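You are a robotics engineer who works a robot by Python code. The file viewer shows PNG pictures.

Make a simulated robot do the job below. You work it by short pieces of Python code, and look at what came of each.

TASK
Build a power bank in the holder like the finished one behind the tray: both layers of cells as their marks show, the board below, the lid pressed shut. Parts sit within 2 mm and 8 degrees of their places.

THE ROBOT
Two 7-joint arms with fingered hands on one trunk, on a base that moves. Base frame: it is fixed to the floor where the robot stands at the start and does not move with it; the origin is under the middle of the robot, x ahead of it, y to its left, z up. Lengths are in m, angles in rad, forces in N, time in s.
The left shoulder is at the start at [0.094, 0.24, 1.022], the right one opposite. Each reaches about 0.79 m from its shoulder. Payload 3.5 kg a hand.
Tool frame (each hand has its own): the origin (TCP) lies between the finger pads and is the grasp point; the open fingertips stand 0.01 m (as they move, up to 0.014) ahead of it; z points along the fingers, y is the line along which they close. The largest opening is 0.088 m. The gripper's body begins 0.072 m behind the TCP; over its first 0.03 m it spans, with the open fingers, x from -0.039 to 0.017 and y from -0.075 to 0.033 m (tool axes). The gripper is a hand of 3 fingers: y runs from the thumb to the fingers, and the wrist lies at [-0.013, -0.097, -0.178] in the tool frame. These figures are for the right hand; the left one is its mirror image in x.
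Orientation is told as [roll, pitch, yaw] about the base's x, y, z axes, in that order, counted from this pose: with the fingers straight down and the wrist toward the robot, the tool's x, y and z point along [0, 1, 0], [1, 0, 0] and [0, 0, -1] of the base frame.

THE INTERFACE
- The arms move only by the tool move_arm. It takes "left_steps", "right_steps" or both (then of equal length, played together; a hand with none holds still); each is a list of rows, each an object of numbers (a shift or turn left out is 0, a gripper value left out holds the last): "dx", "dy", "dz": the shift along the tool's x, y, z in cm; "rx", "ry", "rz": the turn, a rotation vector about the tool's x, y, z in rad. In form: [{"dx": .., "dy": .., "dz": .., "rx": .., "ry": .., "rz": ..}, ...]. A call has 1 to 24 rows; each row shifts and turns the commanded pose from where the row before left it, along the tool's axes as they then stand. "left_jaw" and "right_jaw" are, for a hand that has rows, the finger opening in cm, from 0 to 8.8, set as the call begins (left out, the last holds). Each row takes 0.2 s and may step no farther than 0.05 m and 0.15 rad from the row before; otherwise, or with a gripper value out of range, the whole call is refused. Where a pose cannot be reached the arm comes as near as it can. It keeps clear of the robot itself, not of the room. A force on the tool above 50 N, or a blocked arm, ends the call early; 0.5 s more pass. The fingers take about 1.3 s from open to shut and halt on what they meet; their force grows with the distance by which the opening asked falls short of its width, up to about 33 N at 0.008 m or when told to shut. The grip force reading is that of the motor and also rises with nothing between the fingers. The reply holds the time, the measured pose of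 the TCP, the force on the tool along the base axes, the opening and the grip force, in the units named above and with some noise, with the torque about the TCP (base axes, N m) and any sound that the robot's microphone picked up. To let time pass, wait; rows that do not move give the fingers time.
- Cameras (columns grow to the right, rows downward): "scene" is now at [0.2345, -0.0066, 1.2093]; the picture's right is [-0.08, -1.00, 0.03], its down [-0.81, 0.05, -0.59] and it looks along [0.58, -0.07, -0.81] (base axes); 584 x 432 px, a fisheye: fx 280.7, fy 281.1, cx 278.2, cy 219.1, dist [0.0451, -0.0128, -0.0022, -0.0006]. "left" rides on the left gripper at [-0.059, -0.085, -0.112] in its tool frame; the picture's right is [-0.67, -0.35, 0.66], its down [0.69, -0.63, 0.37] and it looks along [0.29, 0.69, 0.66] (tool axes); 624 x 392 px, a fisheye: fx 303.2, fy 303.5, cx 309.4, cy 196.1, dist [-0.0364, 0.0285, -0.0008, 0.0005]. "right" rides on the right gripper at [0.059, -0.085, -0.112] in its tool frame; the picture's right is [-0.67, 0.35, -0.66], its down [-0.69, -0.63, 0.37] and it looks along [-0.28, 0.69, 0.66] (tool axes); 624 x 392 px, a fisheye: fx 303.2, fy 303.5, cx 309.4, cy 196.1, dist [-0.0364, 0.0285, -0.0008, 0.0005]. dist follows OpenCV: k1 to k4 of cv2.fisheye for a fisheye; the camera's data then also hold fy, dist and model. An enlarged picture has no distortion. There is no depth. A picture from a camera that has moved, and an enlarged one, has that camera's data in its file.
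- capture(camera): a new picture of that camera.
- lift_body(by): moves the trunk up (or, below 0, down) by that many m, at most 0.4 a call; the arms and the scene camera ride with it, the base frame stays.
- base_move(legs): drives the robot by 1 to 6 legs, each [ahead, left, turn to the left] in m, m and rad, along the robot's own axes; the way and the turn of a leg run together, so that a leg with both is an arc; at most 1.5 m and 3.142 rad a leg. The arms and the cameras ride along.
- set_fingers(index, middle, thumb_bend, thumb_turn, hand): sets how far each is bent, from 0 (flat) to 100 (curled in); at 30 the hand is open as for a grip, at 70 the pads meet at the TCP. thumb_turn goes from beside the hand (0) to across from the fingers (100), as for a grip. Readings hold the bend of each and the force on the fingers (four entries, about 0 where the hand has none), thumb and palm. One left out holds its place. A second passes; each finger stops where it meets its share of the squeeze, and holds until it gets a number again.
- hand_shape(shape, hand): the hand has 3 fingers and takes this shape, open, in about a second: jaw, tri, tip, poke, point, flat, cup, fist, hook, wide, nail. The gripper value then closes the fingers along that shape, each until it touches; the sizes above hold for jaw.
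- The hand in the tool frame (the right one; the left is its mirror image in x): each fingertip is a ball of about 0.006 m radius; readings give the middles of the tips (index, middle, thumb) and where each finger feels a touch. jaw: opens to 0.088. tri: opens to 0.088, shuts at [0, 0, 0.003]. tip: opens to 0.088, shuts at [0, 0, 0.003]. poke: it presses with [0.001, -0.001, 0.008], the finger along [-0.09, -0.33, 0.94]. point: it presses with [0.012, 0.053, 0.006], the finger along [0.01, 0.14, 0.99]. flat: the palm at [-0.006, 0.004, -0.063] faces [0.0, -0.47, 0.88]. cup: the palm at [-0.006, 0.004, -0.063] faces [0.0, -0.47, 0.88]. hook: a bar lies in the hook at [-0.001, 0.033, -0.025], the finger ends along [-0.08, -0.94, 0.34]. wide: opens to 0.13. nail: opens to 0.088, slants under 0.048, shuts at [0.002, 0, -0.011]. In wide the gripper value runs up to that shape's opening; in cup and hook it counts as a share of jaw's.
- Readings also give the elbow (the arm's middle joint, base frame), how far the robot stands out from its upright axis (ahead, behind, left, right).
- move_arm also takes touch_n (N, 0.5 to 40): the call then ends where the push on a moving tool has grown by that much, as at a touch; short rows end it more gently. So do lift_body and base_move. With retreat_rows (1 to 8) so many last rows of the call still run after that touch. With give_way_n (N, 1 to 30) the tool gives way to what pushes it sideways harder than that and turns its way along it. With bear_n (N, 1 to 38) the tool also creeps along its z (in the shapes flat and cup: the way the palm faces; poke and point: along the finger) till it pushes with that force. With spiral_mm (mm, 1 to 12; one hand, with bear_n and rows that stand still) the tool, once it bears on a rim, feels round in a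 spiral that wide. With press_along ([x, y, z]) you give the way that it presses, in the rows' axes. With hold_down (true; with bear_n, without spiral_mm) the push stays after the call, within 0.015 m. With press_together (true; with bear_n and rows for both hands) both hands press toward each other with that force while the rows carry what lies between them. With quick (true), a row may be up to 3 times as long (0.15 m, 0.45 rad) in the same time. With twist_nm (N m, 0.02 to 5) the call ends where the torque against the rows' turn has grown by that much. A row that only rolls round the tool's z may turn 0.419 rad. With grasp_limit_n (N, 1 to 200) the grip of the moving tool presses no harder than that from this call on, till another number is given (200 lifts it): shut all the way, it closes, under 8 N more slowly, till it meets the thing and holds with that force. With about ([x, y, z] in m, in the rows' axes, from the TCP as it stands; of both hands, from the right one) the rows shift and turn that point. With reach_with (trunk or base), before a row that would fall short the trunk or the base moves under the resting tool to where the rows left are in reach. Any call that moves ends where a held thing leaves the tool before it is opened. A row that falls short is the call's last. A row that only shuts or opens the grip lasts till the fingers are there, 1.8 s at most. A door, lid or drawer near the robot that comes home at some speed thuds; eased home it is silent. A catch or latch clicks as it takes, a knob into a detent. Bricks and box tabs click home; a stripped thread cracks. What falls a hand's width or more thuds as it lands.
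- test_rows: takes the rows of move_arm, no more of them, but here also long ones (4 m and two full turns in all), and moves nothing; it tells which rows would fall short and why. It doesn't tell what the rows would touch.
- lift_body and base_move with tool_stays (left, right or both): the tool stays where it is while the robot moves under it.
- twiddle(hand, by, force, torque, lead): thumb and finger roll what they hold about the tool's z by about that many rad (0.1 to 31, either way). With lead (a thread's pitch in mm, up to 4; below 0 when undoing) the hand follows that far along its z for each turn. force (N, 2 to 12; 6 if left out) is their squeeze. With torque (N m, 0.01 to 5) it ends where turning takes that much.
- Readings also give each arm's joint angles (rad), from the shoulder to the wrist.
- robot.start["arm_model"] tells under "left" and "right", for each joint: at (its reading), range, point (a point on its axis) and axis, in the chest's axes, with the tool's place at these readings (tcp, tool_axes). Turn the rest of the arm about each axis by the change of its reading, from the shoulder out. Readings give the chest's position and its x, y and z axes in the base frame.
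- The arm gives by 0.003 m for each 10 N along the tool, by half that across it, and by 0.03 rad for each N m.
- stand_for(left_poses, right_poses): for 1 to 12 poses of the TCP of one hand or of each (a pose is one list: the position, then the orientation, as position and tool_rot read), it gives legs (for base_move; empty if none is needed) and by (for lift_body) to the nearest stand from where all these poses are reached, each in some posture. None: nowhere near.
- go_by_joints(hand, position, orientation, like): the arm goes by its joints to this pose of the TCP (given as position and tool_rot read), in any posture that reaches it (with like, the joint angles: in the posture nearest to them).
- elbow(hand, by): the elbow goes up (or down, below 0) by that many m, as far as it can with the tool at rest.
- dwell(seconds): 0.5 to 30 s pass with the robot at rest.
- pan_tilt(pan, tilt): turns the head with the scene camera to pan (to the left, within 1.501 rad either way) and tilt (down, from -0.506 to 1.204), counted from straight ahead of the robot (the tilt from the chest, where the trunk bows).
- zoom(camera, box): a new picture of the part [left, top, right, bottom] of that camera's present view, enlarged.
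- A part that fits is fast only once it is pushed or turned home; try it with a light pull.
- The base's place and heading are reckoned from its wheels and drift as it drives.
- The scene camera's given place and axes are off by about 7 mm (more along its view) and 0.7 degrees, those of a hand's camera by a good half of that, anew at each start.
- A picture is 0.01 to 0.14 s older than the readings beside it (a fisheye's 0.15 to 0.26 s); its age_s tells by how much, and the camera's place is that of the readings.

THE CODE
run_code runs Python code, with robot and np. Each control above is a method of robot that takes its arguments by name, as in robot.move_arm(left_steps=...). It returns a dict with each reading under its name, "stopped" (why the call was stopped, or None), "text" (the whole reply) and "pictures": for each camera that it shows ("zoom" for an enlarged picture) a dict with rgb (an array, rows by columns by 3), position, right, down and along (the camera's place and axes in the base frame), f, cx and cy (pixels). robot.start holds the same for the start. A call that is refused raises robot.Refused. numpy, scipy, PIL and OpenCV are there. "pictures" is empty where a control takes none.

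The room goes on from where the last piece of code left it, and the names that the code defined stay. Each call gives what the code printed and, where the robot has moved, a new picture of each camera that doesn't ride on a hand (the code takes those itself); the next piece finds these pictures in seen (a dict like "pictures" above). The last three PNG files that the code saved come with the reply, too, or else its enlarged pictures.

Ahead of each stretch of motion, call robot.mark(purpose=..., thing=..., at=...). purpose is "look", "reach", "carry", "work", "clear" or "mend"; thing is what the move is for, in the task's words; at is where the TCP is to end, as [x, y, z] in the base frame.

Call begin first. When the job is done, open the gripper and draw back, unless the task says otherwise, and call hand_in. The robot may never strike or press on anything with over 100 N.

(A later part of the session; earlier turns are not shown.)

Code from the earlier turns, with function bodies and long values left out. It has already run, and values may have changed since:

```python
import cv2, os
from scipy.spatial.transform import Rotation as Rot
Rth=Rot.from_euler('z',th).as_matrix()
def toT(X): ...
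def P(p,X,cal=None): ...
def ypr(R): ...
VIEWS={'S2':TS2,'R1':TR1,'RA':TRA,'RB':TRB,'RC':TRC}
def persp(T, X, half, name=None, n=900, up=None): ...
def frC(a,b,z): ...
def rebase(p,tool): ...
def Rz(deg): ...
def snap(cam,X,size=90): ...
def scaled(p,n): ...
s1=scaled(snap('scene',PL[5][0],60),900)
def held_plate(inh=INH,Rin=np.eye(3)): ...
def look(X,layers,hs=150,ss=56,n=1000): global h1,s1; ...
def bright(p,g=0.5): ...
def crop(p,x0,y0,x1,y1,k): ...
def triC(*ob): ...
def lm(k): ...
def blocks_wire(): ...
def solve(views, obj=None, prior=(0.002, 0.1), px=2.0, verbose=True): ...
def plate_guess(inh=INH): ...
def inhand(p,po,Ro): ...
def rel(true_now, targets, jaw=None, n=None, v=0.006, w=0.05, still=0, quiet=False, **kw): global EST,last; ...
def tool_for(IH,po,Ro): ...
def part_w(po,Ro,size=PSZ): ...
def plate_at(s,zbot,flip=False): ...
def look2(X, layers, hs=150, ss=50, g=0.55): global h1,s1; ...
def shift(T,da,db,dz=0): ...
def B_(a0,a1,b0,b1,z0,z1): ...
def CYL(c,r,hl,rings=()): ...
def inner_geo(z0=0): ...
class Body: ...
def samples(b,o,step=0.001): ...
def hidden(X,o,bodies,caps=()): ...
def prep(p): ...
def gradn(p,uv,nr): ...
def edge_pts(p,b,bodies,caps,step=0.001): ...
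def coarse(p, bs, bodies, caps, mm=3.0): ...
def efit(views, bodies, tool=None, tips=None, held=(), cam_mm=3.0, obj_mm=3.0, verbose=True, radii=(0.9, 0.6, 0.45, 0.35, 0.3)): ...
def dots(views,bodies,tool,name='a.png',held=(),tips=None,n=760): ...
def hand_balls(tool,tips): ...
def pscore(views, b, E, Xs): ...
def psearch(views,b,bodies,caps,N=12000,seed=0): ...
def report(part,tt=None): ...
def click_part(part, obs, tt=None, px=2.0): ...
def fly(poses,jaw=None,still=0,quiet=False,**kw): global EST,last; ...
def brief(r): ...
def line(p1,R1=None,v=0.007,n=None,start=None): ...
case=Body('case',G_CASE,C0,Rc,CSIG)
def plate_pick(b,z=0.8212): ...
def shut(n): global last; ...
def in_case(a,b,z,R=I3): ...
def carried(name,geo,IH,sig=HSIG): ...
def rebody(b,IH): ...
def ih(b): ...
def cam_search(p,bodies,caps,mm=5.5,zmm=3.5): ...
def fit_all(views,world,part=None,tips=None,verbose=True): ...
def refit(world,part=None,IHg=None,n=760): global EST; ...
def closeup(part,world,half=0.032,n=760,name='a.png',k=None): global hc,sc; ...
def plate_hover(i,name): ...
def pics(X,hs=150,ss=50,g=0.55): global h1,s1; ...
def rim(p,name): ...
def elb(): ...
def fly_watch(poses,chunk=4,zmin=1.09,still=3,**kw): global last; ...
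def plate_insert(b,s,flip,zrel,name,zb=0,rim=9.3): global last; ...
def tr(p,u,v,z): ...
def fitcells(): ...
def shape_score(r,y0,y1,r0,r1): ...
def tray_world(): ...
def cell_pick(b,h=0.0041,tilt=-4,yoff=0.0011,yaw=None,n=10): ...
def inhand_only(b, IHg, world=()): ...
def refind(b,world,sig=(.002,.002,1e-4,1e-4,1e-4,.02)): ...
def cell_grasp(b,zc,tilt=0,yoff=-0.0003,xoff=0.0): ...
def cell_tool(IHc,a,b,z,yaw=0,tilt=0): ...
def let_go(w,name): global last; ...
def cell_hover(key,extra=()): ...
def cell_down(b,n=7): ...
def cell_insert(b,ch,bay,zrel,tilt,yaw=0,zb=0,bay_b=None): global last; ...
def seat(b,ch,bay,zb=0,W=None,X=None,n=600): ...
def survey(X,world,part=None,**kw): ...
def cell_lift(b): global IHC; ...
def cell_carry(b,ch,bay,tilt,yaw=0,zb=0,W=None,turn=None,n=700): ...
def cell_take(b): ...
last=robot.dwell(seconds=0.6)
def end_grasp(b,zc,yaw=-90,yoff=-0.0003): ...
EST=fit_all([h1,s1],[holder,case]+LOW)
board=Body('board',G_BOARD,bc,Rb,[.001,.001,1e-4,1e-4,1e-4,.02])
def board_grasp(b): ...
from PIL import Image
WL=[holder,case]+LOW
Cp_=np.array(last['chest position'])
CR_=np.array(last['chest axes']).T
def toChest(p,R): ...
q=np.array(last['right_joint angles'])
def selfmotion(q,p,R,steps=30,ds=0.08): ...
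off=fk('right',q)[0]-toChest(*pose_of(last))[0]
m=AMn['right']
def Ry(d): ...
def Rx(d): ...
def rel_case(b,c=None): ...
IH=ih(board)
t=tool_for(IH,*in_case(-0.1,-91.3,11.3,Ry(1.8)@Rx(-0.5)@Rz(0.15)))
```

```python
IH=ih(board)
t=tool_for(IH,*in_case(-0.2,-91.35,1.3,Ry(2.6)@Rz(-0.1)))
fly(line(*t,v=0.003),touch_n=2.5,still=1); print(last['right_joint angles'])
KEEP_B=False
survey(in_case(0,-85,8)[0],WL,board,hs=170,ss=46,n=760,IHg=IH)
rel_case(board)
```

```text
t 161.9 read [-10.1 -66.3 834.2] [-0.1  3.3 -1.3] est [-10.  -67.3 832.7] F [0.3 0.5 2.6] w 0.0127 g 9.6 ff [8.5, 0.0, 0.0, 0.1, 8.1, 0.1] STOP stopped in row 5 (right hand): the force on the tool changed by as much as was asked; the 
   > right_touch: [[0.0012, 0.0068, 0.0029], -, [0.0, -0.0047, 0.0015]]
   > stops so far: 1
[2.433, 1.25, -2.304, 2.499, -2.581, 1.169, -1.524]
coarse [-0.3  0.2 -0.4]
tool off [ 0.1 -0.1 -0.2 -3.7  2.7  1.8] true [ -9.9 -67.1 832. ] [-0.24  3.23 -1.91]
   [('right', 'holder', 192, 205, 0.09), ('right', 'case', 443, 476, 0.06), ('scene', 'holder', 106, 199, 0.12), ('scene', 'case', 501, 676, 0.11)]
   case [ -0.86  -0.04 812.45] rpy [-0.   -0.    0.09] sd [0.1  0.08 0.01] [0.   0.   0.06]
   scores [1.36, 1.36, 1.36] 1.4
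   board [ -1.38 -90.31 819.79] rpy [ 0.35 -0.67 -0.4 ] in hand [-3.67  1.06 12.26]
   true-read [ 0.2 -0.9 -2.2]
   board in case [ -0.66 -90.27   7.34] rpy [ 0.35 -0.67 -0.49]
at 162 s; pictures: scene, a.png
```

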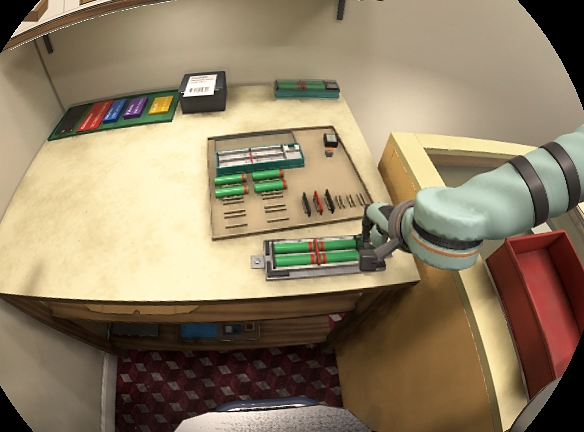

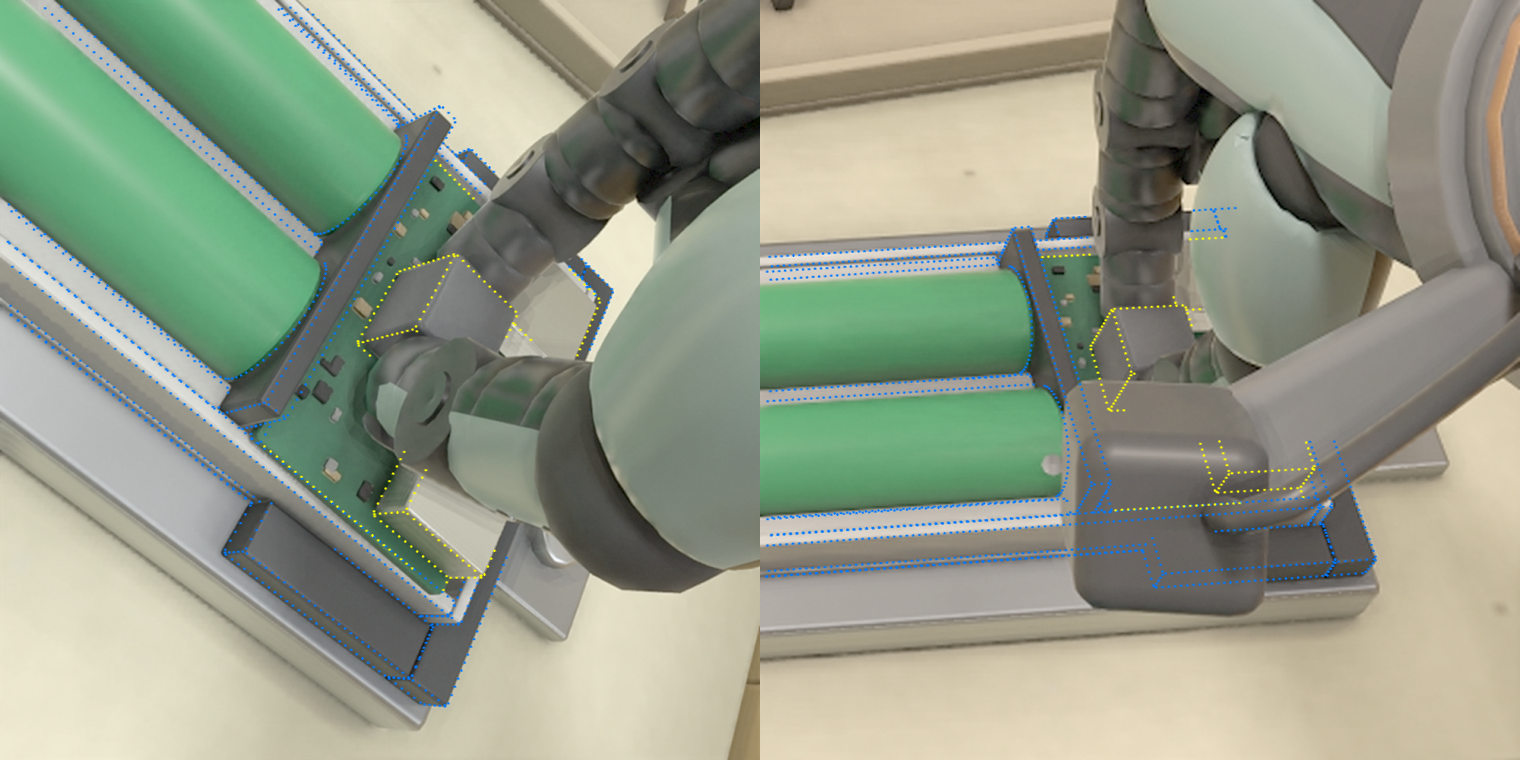

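```python
X=in_case(0,-88,8)[0]
p=bright(scaled(snap('right',X,120),1000),0.55)
p2=bright(scaled(snap('scene',in_case(8,-82,8)[0],26),1000),0.55)
Image.fromarray(np.concatenate([p['rgb'],p2['rgb']],1)).save('a.png')
print(case.geo)
```

```text
[('box', array([ 0.025 , -0.0176,  0.0037]), array([0.0009, 0.0903, 0.0057])), ('box', array([-0.0252, -0.0176,  0.0037]), array([0.0009, 0.0903, 0.0057])), ('box', array([-0.0001,  0.0737,  0.0037]), array([0.026 , 0.001 , 0.0057])), ('box', array([-0.0001, -0.1089,  0.0037]), array([0.026 , 0.001 , 0.0057])), ('box', array([-0.0001,  0.0352,  0.0043]), array([0.0014, 0.0328, 0.0043])), ('box', array([0.0222, 0.0352, 0.0043]), array([0.0014, 0.0328, 0.0043])), ('box', array([-0.0226,  0.0352,  0.0043]), array([0.0014, 0.0328, 0.0043])), ('box', array([-0.0001, -0.0355,  0.0043]), array([0.0014, 0.0328, 0.0043])), ('box', array([ 0.0222, -0.0355,  0.0043]), array([0.0014, 0.0328, 0.0043])), ('box', array([-0.0226, -0.0355,  0.0043]), array([0.0014, 0.0328, 0.0043])), ('box', array([-0.0002, -0.074 ,  0.0044]), array([0.024 , 0.0008, 0.0044])), ('box', array([0.0111, 0.0584, 0.    ]), array([0.0015, 0.006 , 0.    ])), ('box', array([ 0.0111, -0.0584,  0.    ]), array([0.0015, 0.006 , 0.    ])), ('box', array([0.0111, 0.0121, 0.    ]), array([0.0015, 0.006 , 0.    ])), ('box', array([0.0111, 0.0121, 0.    ]), array([0.006 , 0.0015, 0.    ])), ('box', array([ 0.0111, -0.0121,  0.    ]), array([0.0015, 0.006 , 0.    ])), ('box', array([ 0.0111, -0.0121,  0.    ]), array([0.006 , 0.0015, 0.    ])), ('box', array([-0.0111,  0.0584,  0.    ]), array([0.0015, 0.006 , 0.    ])), ('box', array([-0.0111, -0.0584,  0.    ]), array([0.0015, 0.006 , 0.    ])), ('box', array([-0.0111,  0.0121,  0.    ]), array([0.0015, 0.006 , 0.    ])), ('box',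 array([-0.0111,  0.0121,  0.    ]), array([0.006 , 0.0015, 0.    ])), ('box', array([-0.0111, -0.0121,  0.    ]), array([0.0015, 0.006 , 0.    ])), ('box', array([-0.0111, -0.0121,  0.    ]), array([0.006 , 0.0015, 0.    ])), ('box', array([-0.0001, -0.0176, -0.001 ]), array([0.026 , 0.0922, 0.001 ]))]
at 162 s; pictures: a.png
```

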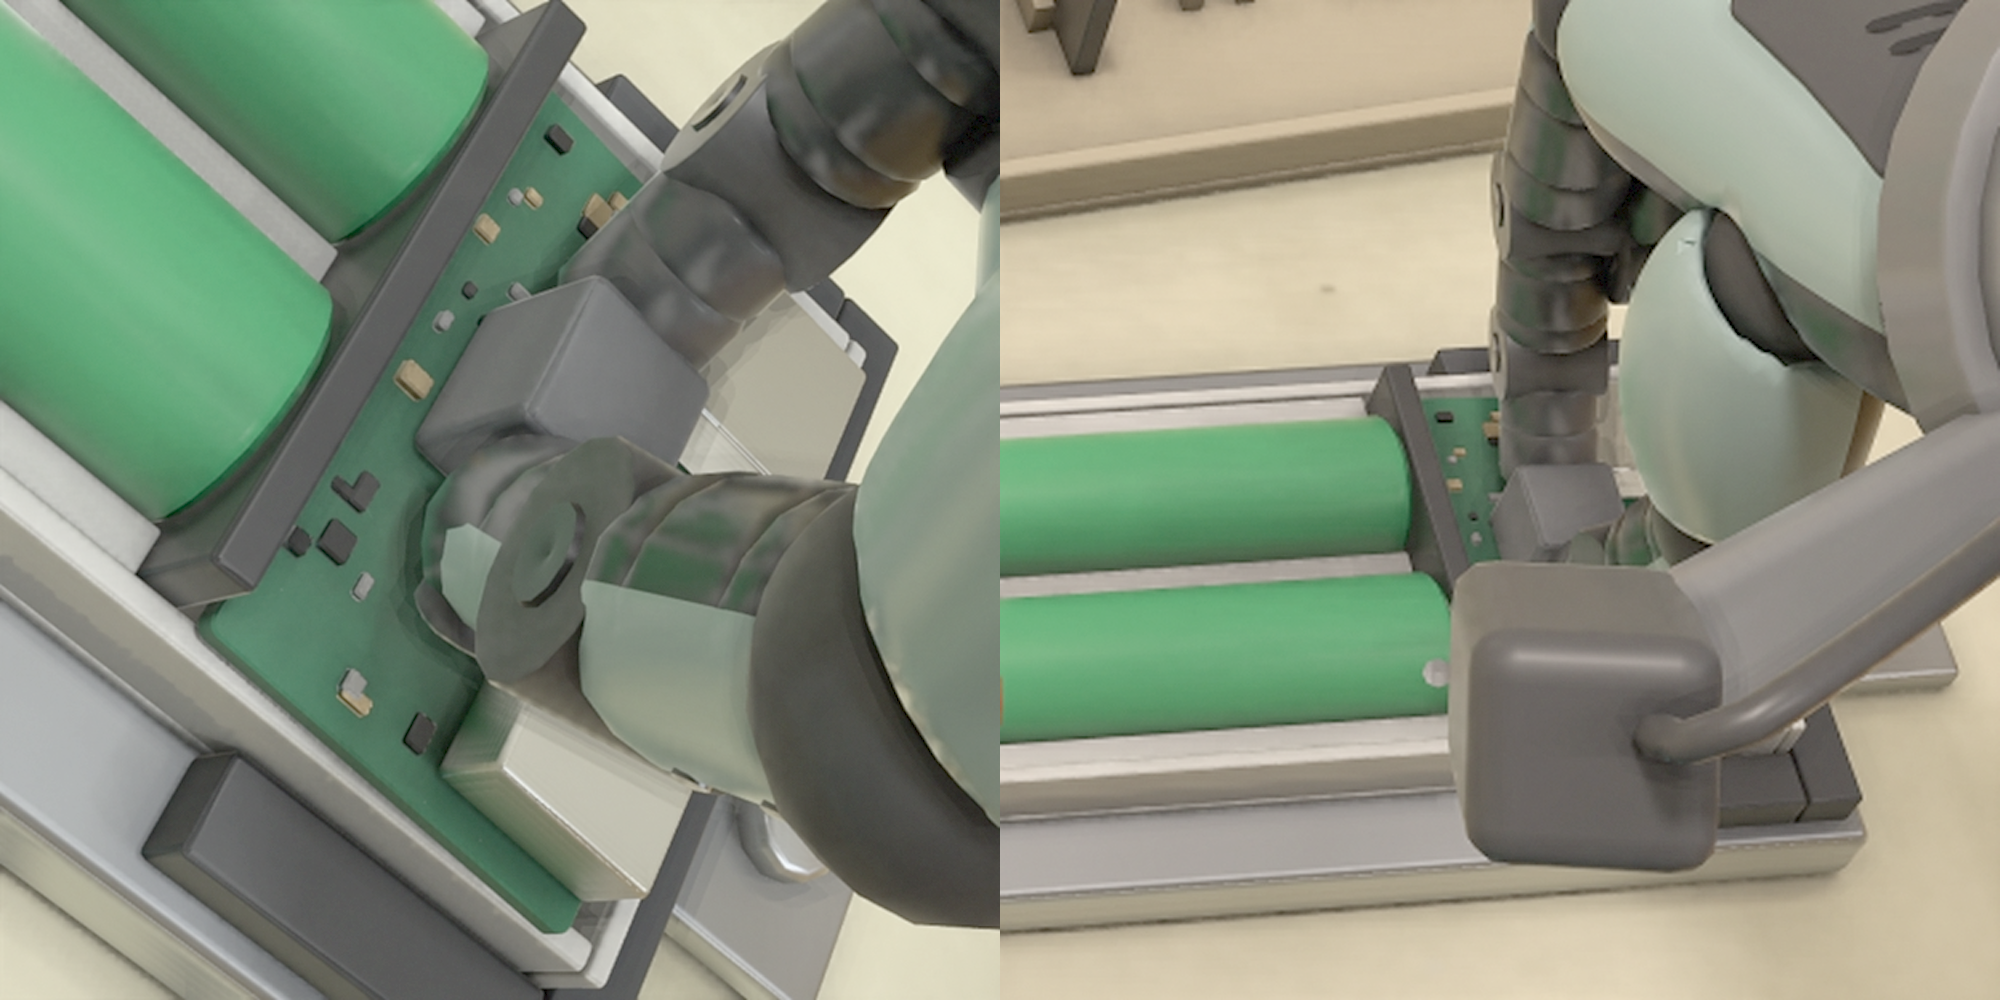

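```python
IH=ih(board)
t=shift(EST,0.5,-1.1,1.0)
fly(line(*t,n=2),still=2); print(last['right_joint angles'])
survey(in_case(0,-85,8)[0],WL,board,hs=150,ss=46,n=760,IHg=IH)
rel_case(board)
```

```text
t 162.9 read [ -9.6 -67.3 834. ] [ 0.2  2.8 -0.9] est [ -9.4 -68.2 833. ] F [0.  0.2 0.9] w 0.0127 g 10.8 ff [8.0, 0.1, 0.0, 0.0, 8.5, 0.1] 
   > right_mean force: [-0.21, -0.08, 1.47]
   > right_touch: [[0.0015, 0.0074, 0.0032], -, [0.0003, -0.0053, 0.0018]]
   > stops so far: 1
[2.414, 1.276, -2.281, 2.503, -2.595, 1.183, -1.543]
coarse [ 0.7 -0.  -0. ]
tool off [-0.  -0.  -0.1  2.  -6.2 -1.2] true [ -8.5 -68.3 832.3] [-0.31  2.88 -1.79]
   [('right', 'holder', 166, 190, 0.06), ('right', 'case', 371, 398, 0.06), ('scene', 'holder', 97, 201, 0.14), ('scene', 'case', 529, 698, 0.13)]
   case [ -0.9   -0.02 812.45] rpy [-0.   -0.    0.17] sd [0.1  0.09 0.01] [0.   0.   0.06]
   scores [1.24, 1.25, 1.25] 1.18
   board [ -0.49 -90.98 819.93] rpy [ 2.44  1.05 -0.6 ] in hand [-3.22  0.52 12.48]
   true-read [ 1.1 -0.9 -1.7]
   board in case [  0.14 -90.96   7.48] rpy [ 2.44  1.05 -0.77]
at 163 s; pictures: scene, a.png
```

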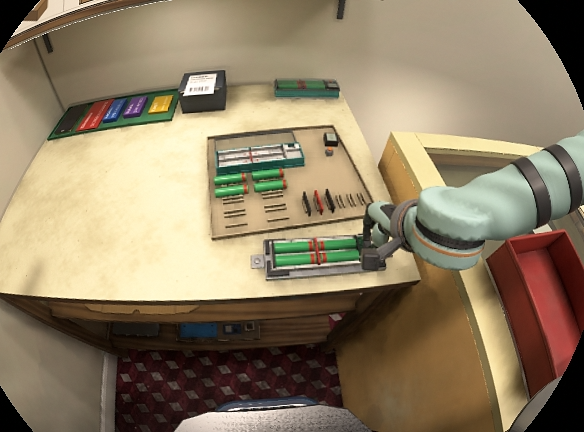

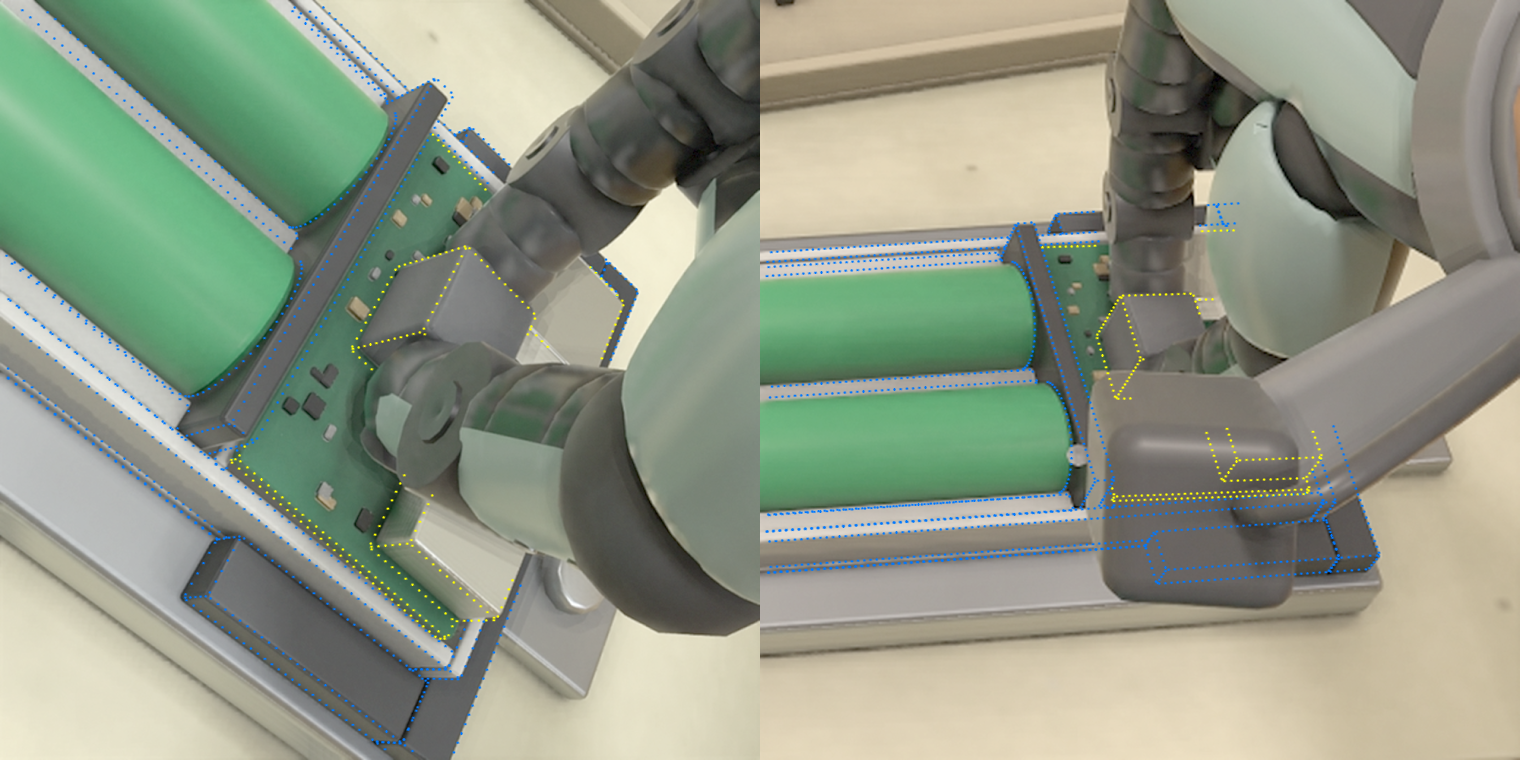

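```python
ims=[]
for cam,X,s in (('right',in_case(-22,-77,9)[0],56),('right',in_case(-22,-106,9)[0],56),('right',in_case(22,-78,9)[0],56),('scene',in_case(22,-80,9)[0],14)):
    p=bright(scaled(snap(cam,X,s),700),0.55)
    if cam=='right': rebase(p,EST)
    else: p['adj']=s1['adj']
    im=p['rgb'].copy()
    for a in(-23.25,23.25):
        for b_ in(-16,16):
            for z in(0,1.6):
                qq=P(p,board.p+board.R@np.array([a,b_,z])/1e3);cv2.circle(im,(int(qq[0]),int(qq[1])),3,(255,255,0),-1)
    for a in(-24.3,24.1):
        for b_,z in((-74.73,8.9),(-73.17,8.9),(-107.88,9.3)):
            qq=P(p,in_case(a,b_,z)[0]);cv2.circle(im,(int(qq[0]),int(qq[1])),3,(0,128,255),-1)
    ims.append(im[:700,:700])
Image.fromarray(np.concatenate([np.concatenate(ims[:2],1),np.concatenate(ims[2:],1)],0)).save('a.png')
```

```text
at 163 s; pictures: a.png
```

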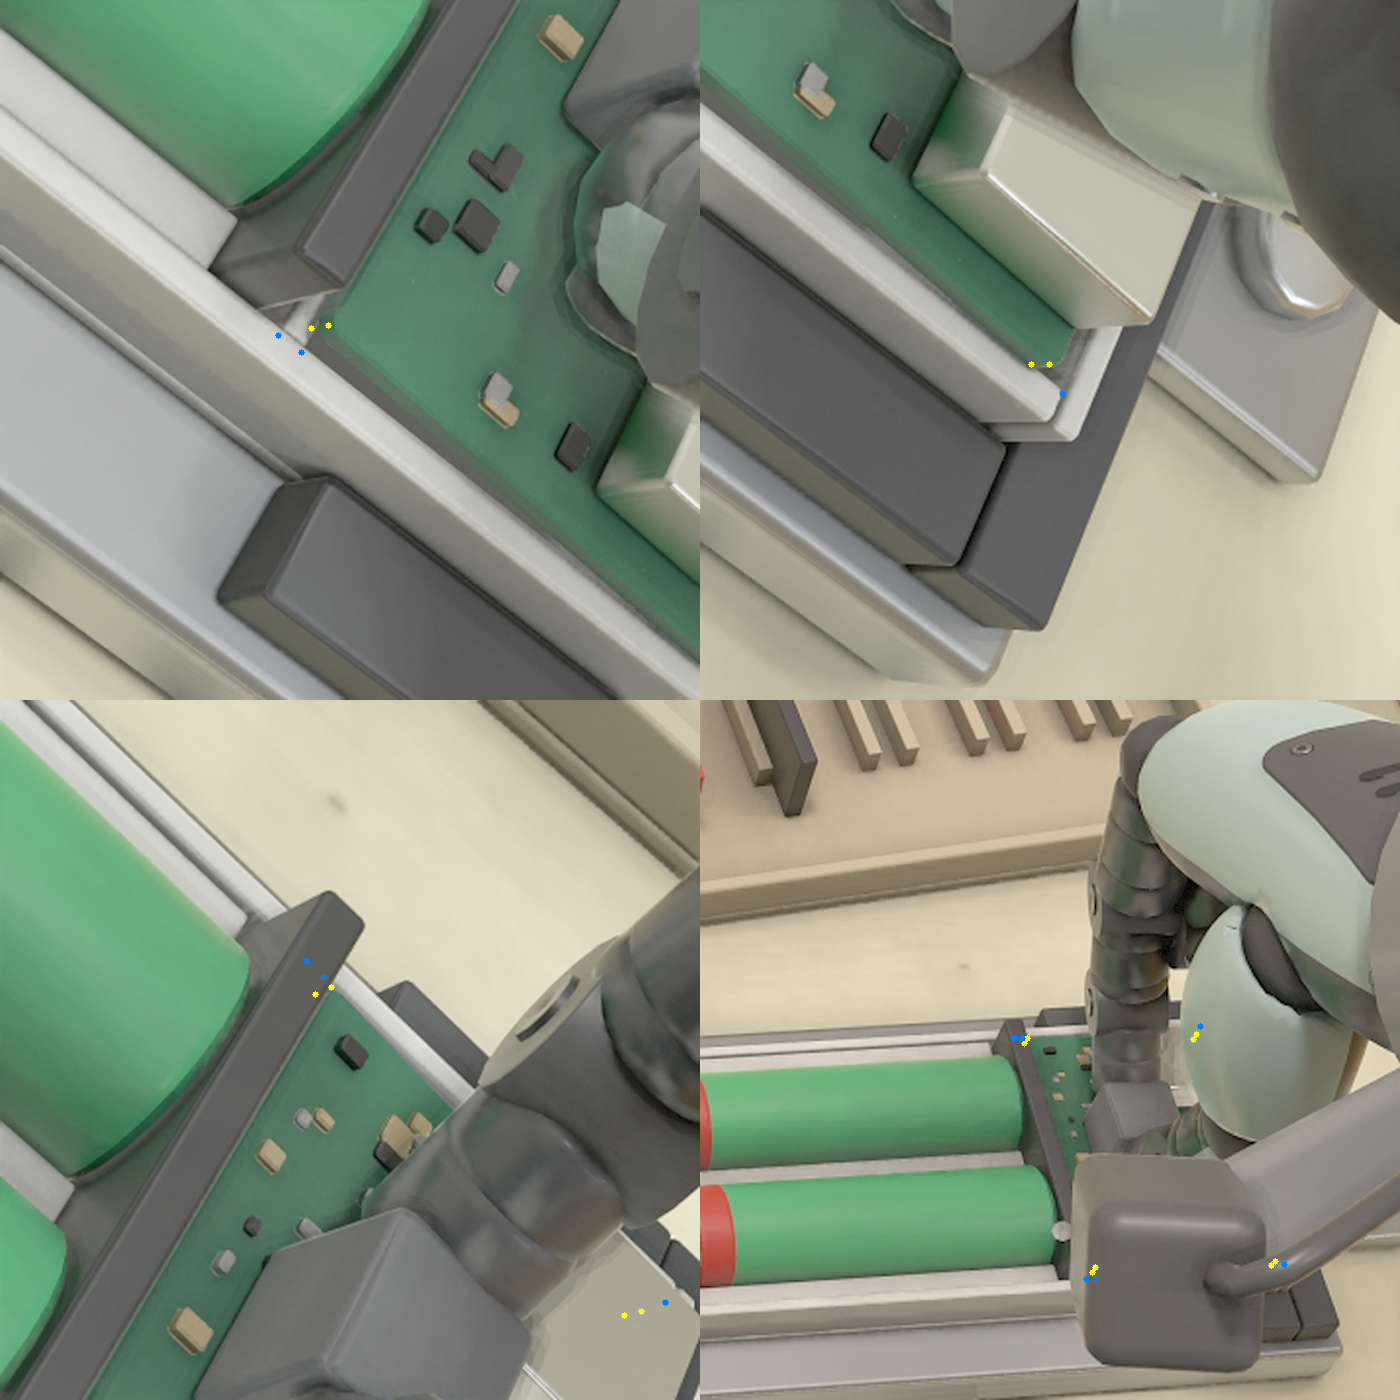

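```python
IH=ih(board)
t1=(shift(EST,0.0,-0.55,0.0)[0],Rz(0.6)@EST[1])
t2=shift(t1,0.0,0,-6.3)
fly(line(*t1,n=2)+line(*t2,v=0.002,start=t1),touch_n=2.5,still=2); print(last['right_joint angles'])
rebody(board,IH);IH2=IH
survey(in_case(0,-85,8)[0],WL,board,hs=150,ss=46,n=760,IHg=IH)
rel_case(board)
```

```text
t 164.3 read [ -9.1 -67.2 833.7] [ 0.6  2.8 -1. ] est [ -8.  -68.1 832. ] F [-0.7 -0.3  2.2] w 0.0127 g 10.4 ff [8.7, 0.0, 0.1, 0.1, 8.3, 0.1] STOP stopped in row 5 (right hand): the force on the tool changed by as much as was asked; the 
   > right_touch: [[0.0009, 0.007, 0.0027], -, [0.0003, -0.0046, 0.0016]]
   > stops so far: 1
[2.416, 1.281, -2.283, 2.508, -2.599, 1.18, -1.548]
coarse [-1.  -0.6 -0.1]
tool off [-0.1  0.2  0.2  1.3 -1.2  1.6] true [ -9.3 -68.5 832. ] [ 0.19  2.81 -1.89]
   [('right', 'holder', 182, 196, 0.09), ('right', 'case', 375, 408, 0.05), ('scene', 'holder', 75, 201, 0.14), ('scene', 'case', 563, 703, 0.17)]
   case [ -0.95   0.25 812.45] rpy [-0.   -0.    0.19] sd [0.11 0.1  0.01] [0.   0.   0.07]
   scores [1.29, 1.29, 1.29] 1.38
   board [ -0.93 -91.56 820.09] rpy [1.18 0.4  0.77] in hand [-3.6   0.79 12.03]
   true-read [-0.2 -1.3 -1.7]
   board in case [ -0.29 -91.81   7.64] rpy [1.18 0.4  0.59]
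at 164 s; pictures: scene, a.png
```

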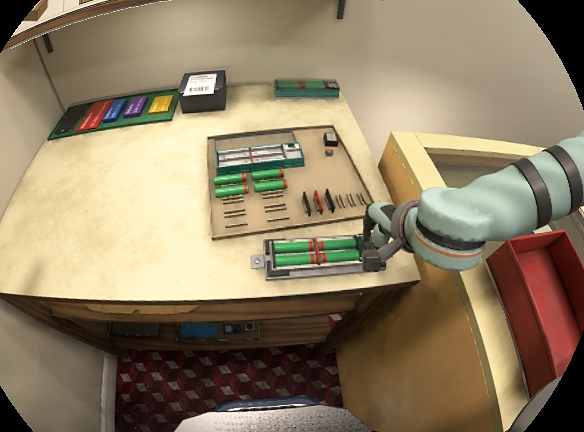

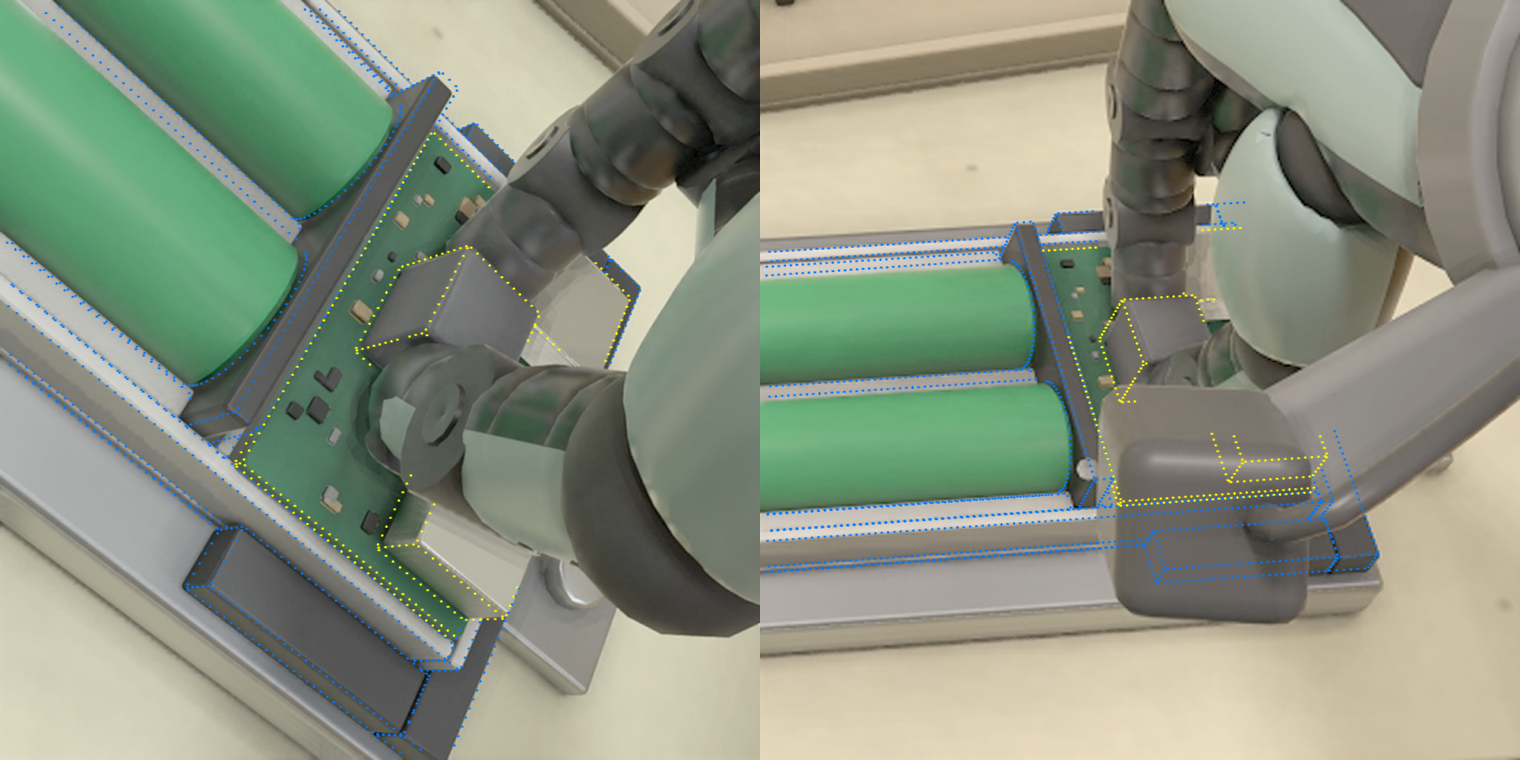

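```python
print({k:len(v) for k,v in VIEWS.items()})
ims=[]
X=frC(0,-0.091,0.816) if False else in_case(0,-91,4)[0]
for k in VIEWS:
    try:
        q_=persp(VIEWS[k],X,0.035,None,600)
        im=q_['rgb'] if isinstance(q_,dict) else q_
        ims.append(np.array(im)[:600,:600]);print(k,'ok')
    except Exception as e: print(k,e)
while len(ims)<6: ims.append(np.zeros_like(ims[0]))
Image.fromarray(np.concatenate([np.concatenate(ims[:3],1),np.concatenate(ims[3:6],1)],0)).save('a.png')
```

```text
{'S2': 9, 'R1': 12, 'RA': 13, 'RB': 20, 'RC': 20}
S2 ok
R1 ok
RA ok
RB ok
RC ok
at 164 s; pictures: a.png
```

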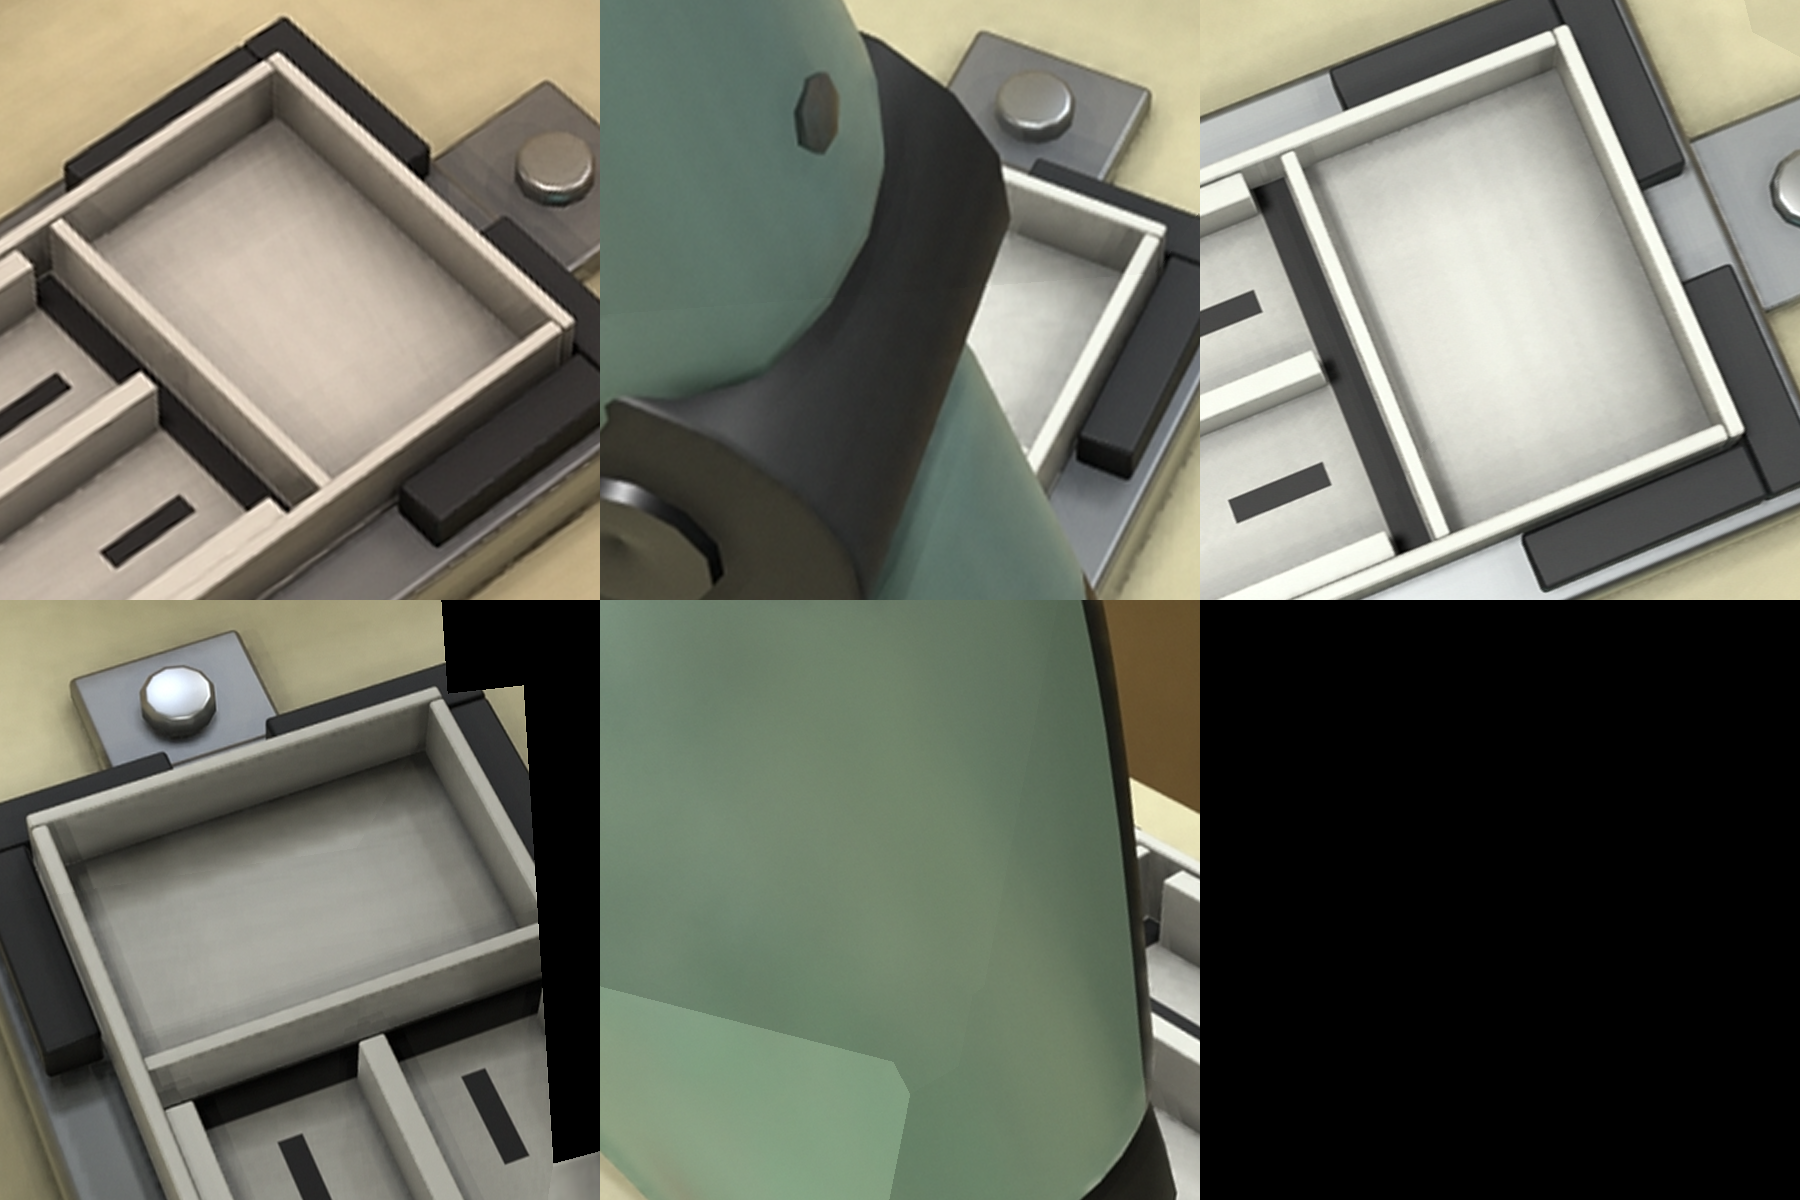

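```python
ims=[]
for cam,X,s in (('right',in_case(-22,-77,9)[0],36),('right',in_case(-21,-106,9)[0],36),('right',in_case(18,-104,12)[0],50)):
    p=bright(scaled(snap(cam,X,s),660),0.55);ims.append(p['rgb'][:660,:660])
Xb=np.array([0.2868,-0.028,0.807])
for k in ('S2','RC','RB','RA'):
    q_=persp(VIEWS[k],Xb,0.03,None,660,up=[1,0,0])
    if q_['rgb'].mean()>20 and len(ims)<6: ims.append(bright(q_,0.6)['rgb']);print(k)
while len(ims)<6: ims.append(np.zeros_like(ims[0]))
Image.fromarray(np.concatenate([np.concatenate(ims[:3],1),np.concatenate(ims[3:6],1)],0)).save('a.png')
```

```text
S2
RC
RB
at 164 s; pictures: a.png
```

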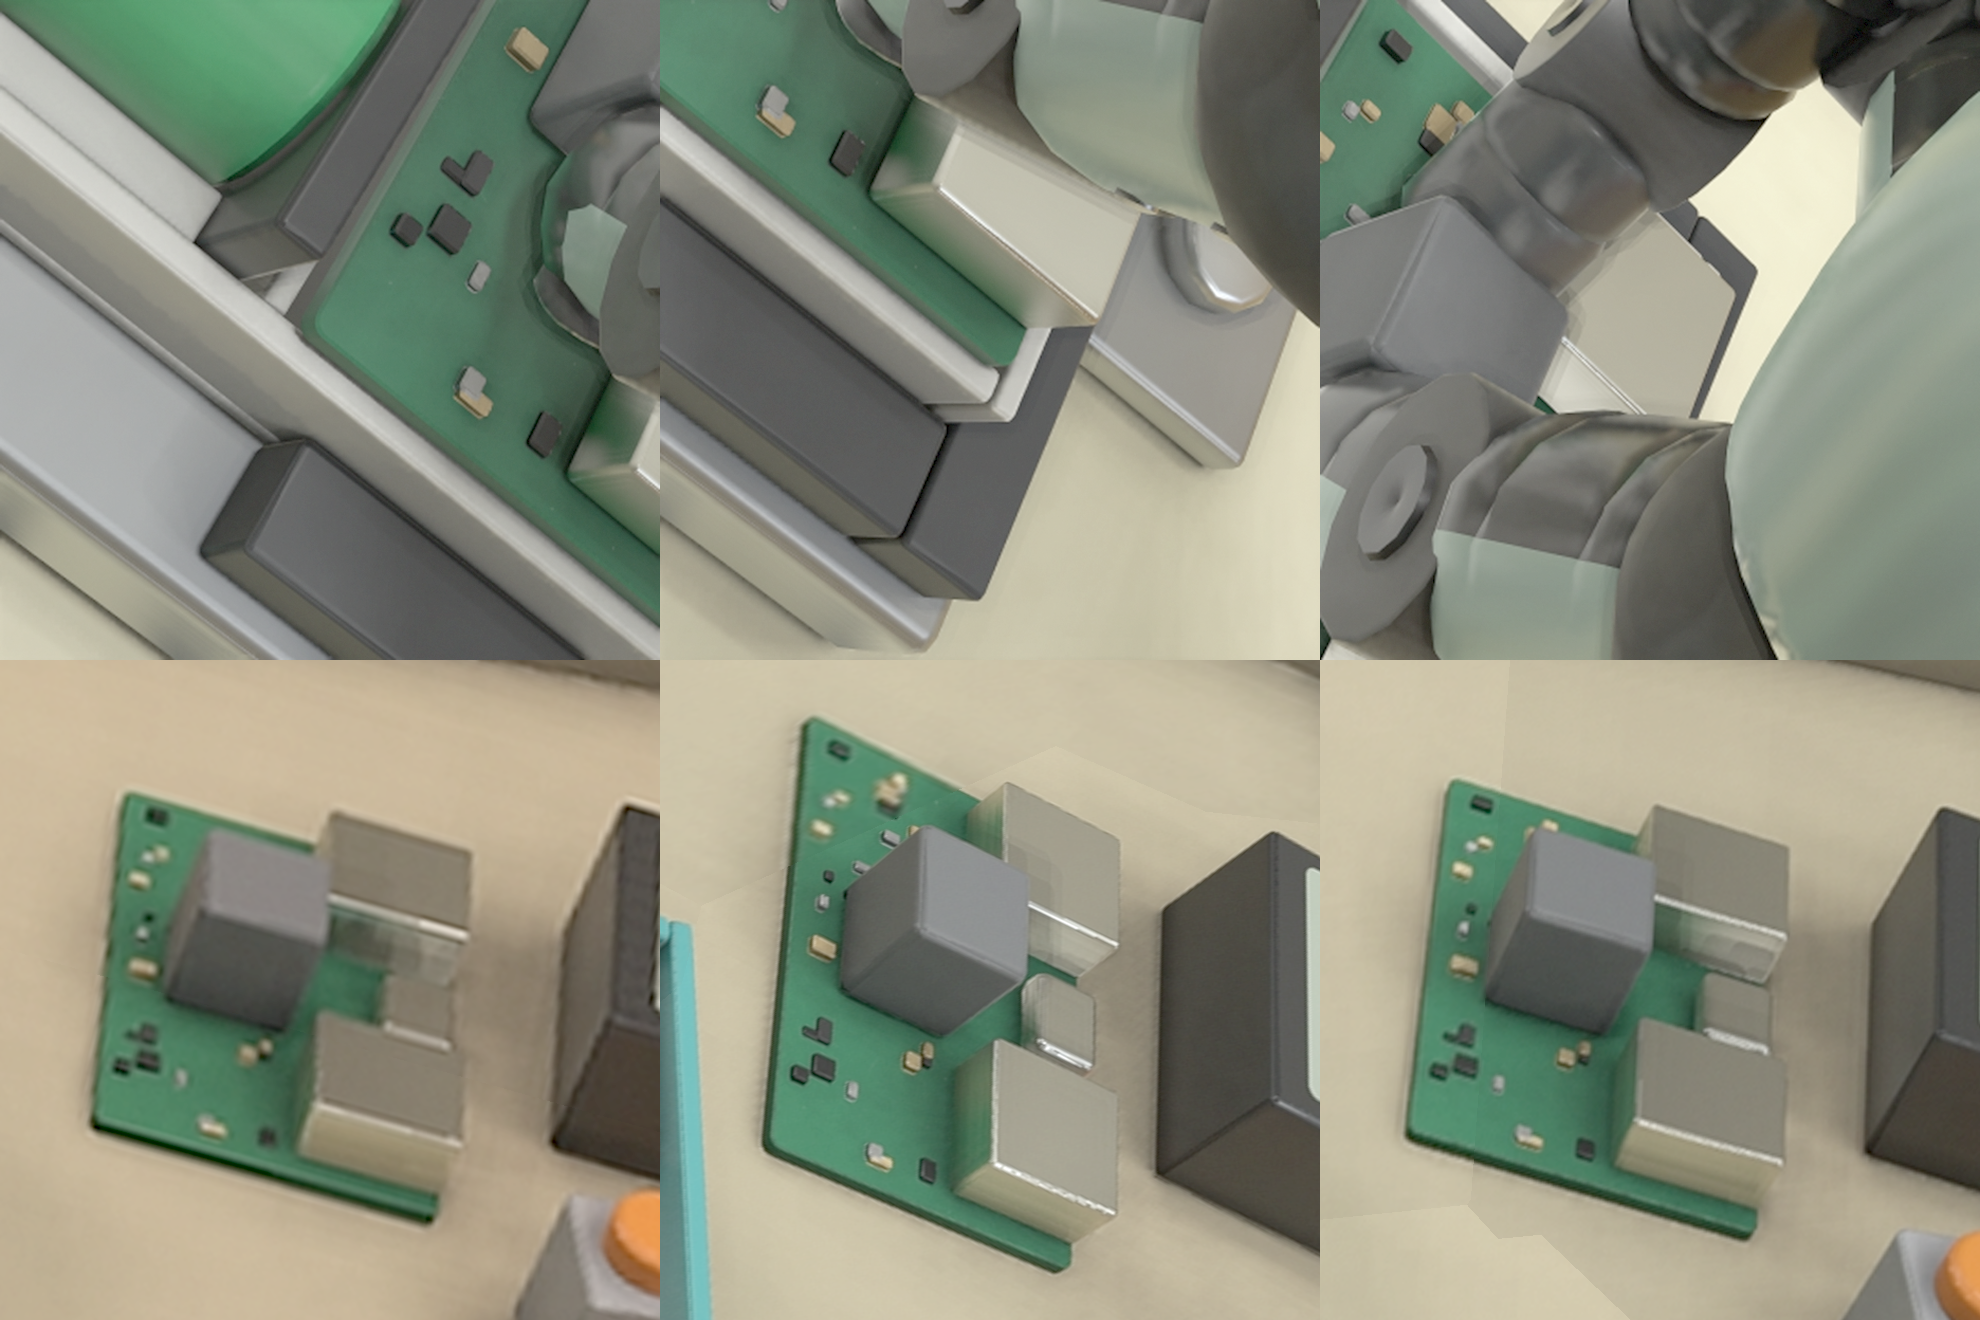

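```python
def wrench(n=30):
    F=[];M=[]
    for i in range(n):
        r=robot.capture(camera='left');F.append(r['right_wrist_force']);M.append(r['right_moment'])
    F=np.array(F)@Rth;M=np.array(M)@Rth
    print('F',F.mean(0).round(2),'+-',(F.std(0)/n**.5).round(2),'M',M.mean(0).round(4),'+-',(M.std(0)/n**.5).round(4),'t',r['time_s'])
    return F.mean(0),M.mean(0)
F_,M_=wrench(30)
print('contact offset from TCP (u,v) mm',-M_[1]/F_[2]*1e3,M_[0]/F_[2]*1e3)
Image.fromarray(np.zeros((8,8,3),np.uint8)).save('a.png')
```

```text
Traceback (most recent call last):
  File "code118", line 8, in <module>
    F_,M_=wrench(30)
          ~~~~~~^^^^
  File "code118", line 4, in wrench
    r=robot.capture(camera='left');F.append(r['right_wrist_force']);M.append(r['right_moment'])
                                            ~^^^^^^^^^^^^^^^^^^^^^
KeyError: 'right_wrist_force'
at 164 s; pictures: none, as the robot has not moved
```

```python
print(np.array(last['right_moment'])@Rth)
def wrench(n=4):
    global last
    F=[];M=[]
    for i in range(n):
        r=robot.dwell(seconds=0.5);F.append(r['right_mean force'] if 'right_mean force' in r else r['right_wrist_force']);M.append(r['right_moment'])
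    last=r;F=np.array(F)@Rth;M=np.array(M)@Rth
    print(F.round(2),M.round(3))
    print('F',F.mean(0).round(2),'M',M.mean(0).round(4),'t',r['time_s'])
    return F.mean(0),M.mean(0)
F_,M_=wrench(4)
print('contact offset from TCP (u,v) mm',-M_[1]/F_[2]*1e3,M_[0]/F_[2]*1e3)
```

```text
[-0.0421 -0.0439  0.03  ]
[[ 0.58 -0.18  1.06]
 [ 0.36  0.07  1.3 ]
 [ 0.8   0.12  1.19]
 [ 0.6  -0.1   1.34]] [[ 0.003 -0.014  0.01 ]
 [-0.013  0.033 -0.02 ]
 [-0.011 -0.017 -0.04 ]
 [ 0.008 -0.042  0.   ]]
F [ 0.58 -0.02  1.22] M [-0.0036 -0.0097 -0.0125] t 166.4
contact offset from TCP (u,v) mm 7.90589965855572 -2.9309494451338702
at 166 s; pictures: scene
```

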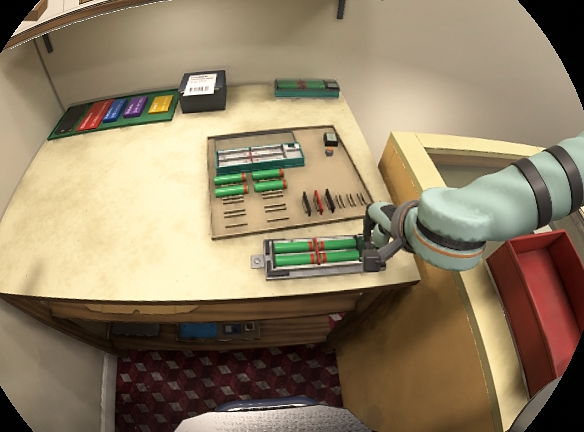

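```python
import glob,os,json
fs=sorted(glob.glob('*.png'),key=os.path.getmtime)[-40:]
print(os.getcwd(),fs)
print(last['right_fingertips'])
r=robot.zoom(camera='right',box=[200,150,400,350]);print(r.keys(),r['text'])
```

```text
/workdir/runs/start0 ['c.png', 'a.png']
[[0.0008, 0.0109, 0.0017], [-0.0073, -0.0028, -0.0485], [0.0002, -0.0086, 0.0022]]
dict_keys(['stopped', 'text', '2.69 times; it has an f, cx and cy of its own', 'pictures']) 2.69 times; it has an f, cx and cy of its own
at 166 s; pictures: 495_zoom.png
```

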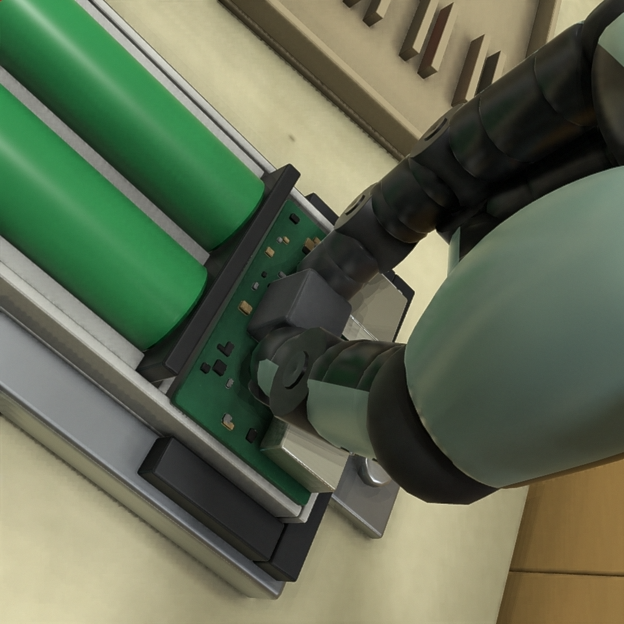

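```python
t1=(shift(EST,0.6,0.45,0.0)[0],Rz(-0.4)@EST[1])
fly(line(*t1,n=2),still=3); print(last['right_joint angles'],last['right_fingertips'])
IH=ih(board) if False else IH
survey(in_case(0,-85,8)[0],WL,board,hs=130,ss=46,n=900,IHg=(np.array([-3.6,0.8,12.2])/1e3,IH[1]))
rel_case(board)
```

```text
t 167.4 read [-10.  -66.3 834.5] [ 0.1  2.8 -1. ] est [ -8.7 -68.  832. ] F [ 0.  -0.9  0.6] w 0.0127 g 10.1 ff [8.3, 0.1, 0.1, 0.0, 8.3, 0.0] 
   > right_mean force: [0.21, -0.21, 1.27]
   > right_touch: [[0.0, 0.0072, 0.0031], -, [-0.0002, -0.005, 0.0018]]
   > stops so far: 1
[2.414, 1.274, -2.279, 2.506, -2.595, 1.187, -1.543] [[0.0008, 0.0109, 0.0017], [-0.0073, -0.0028, -0.0485], [0.0002, -0.0086, 0.0022]]
coarse [-0.2 -0.1  0.1]
tool off [ 0.1 -0.2 -0.3  0.8  0.3 -1.3] true [ -9.3 -68.  832.1] [-0.28  2.83 -1.84]
   [('right', 'holder', 133, 142, 0.07), ('right', 'case', 310, 331, 0.05), ('scene', 'holder', 94, 202, 0.13), ('scene', 'case', 510, 697, 0.13)]
   case [ -0.93   0.26 812.45] rpy [-0.   -0.    0.16] sd [0.1  0.11 0.01] [0.   0.   0.07]
   scores [1.25, 1.25, 1.25] 1.28
   board [ -2.12 -90.5  821.55] rpy [2.24 0.11 1.08] in hand [-3.06 -0.47 10.7 ]
   true-read [ 0.7 -1.7 -2.4]
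   board in case [ -1.45 -90.75   9.1 ] rpy [2.24 0.11 0.92]
at 167 s; pictures: scene, a.png
```

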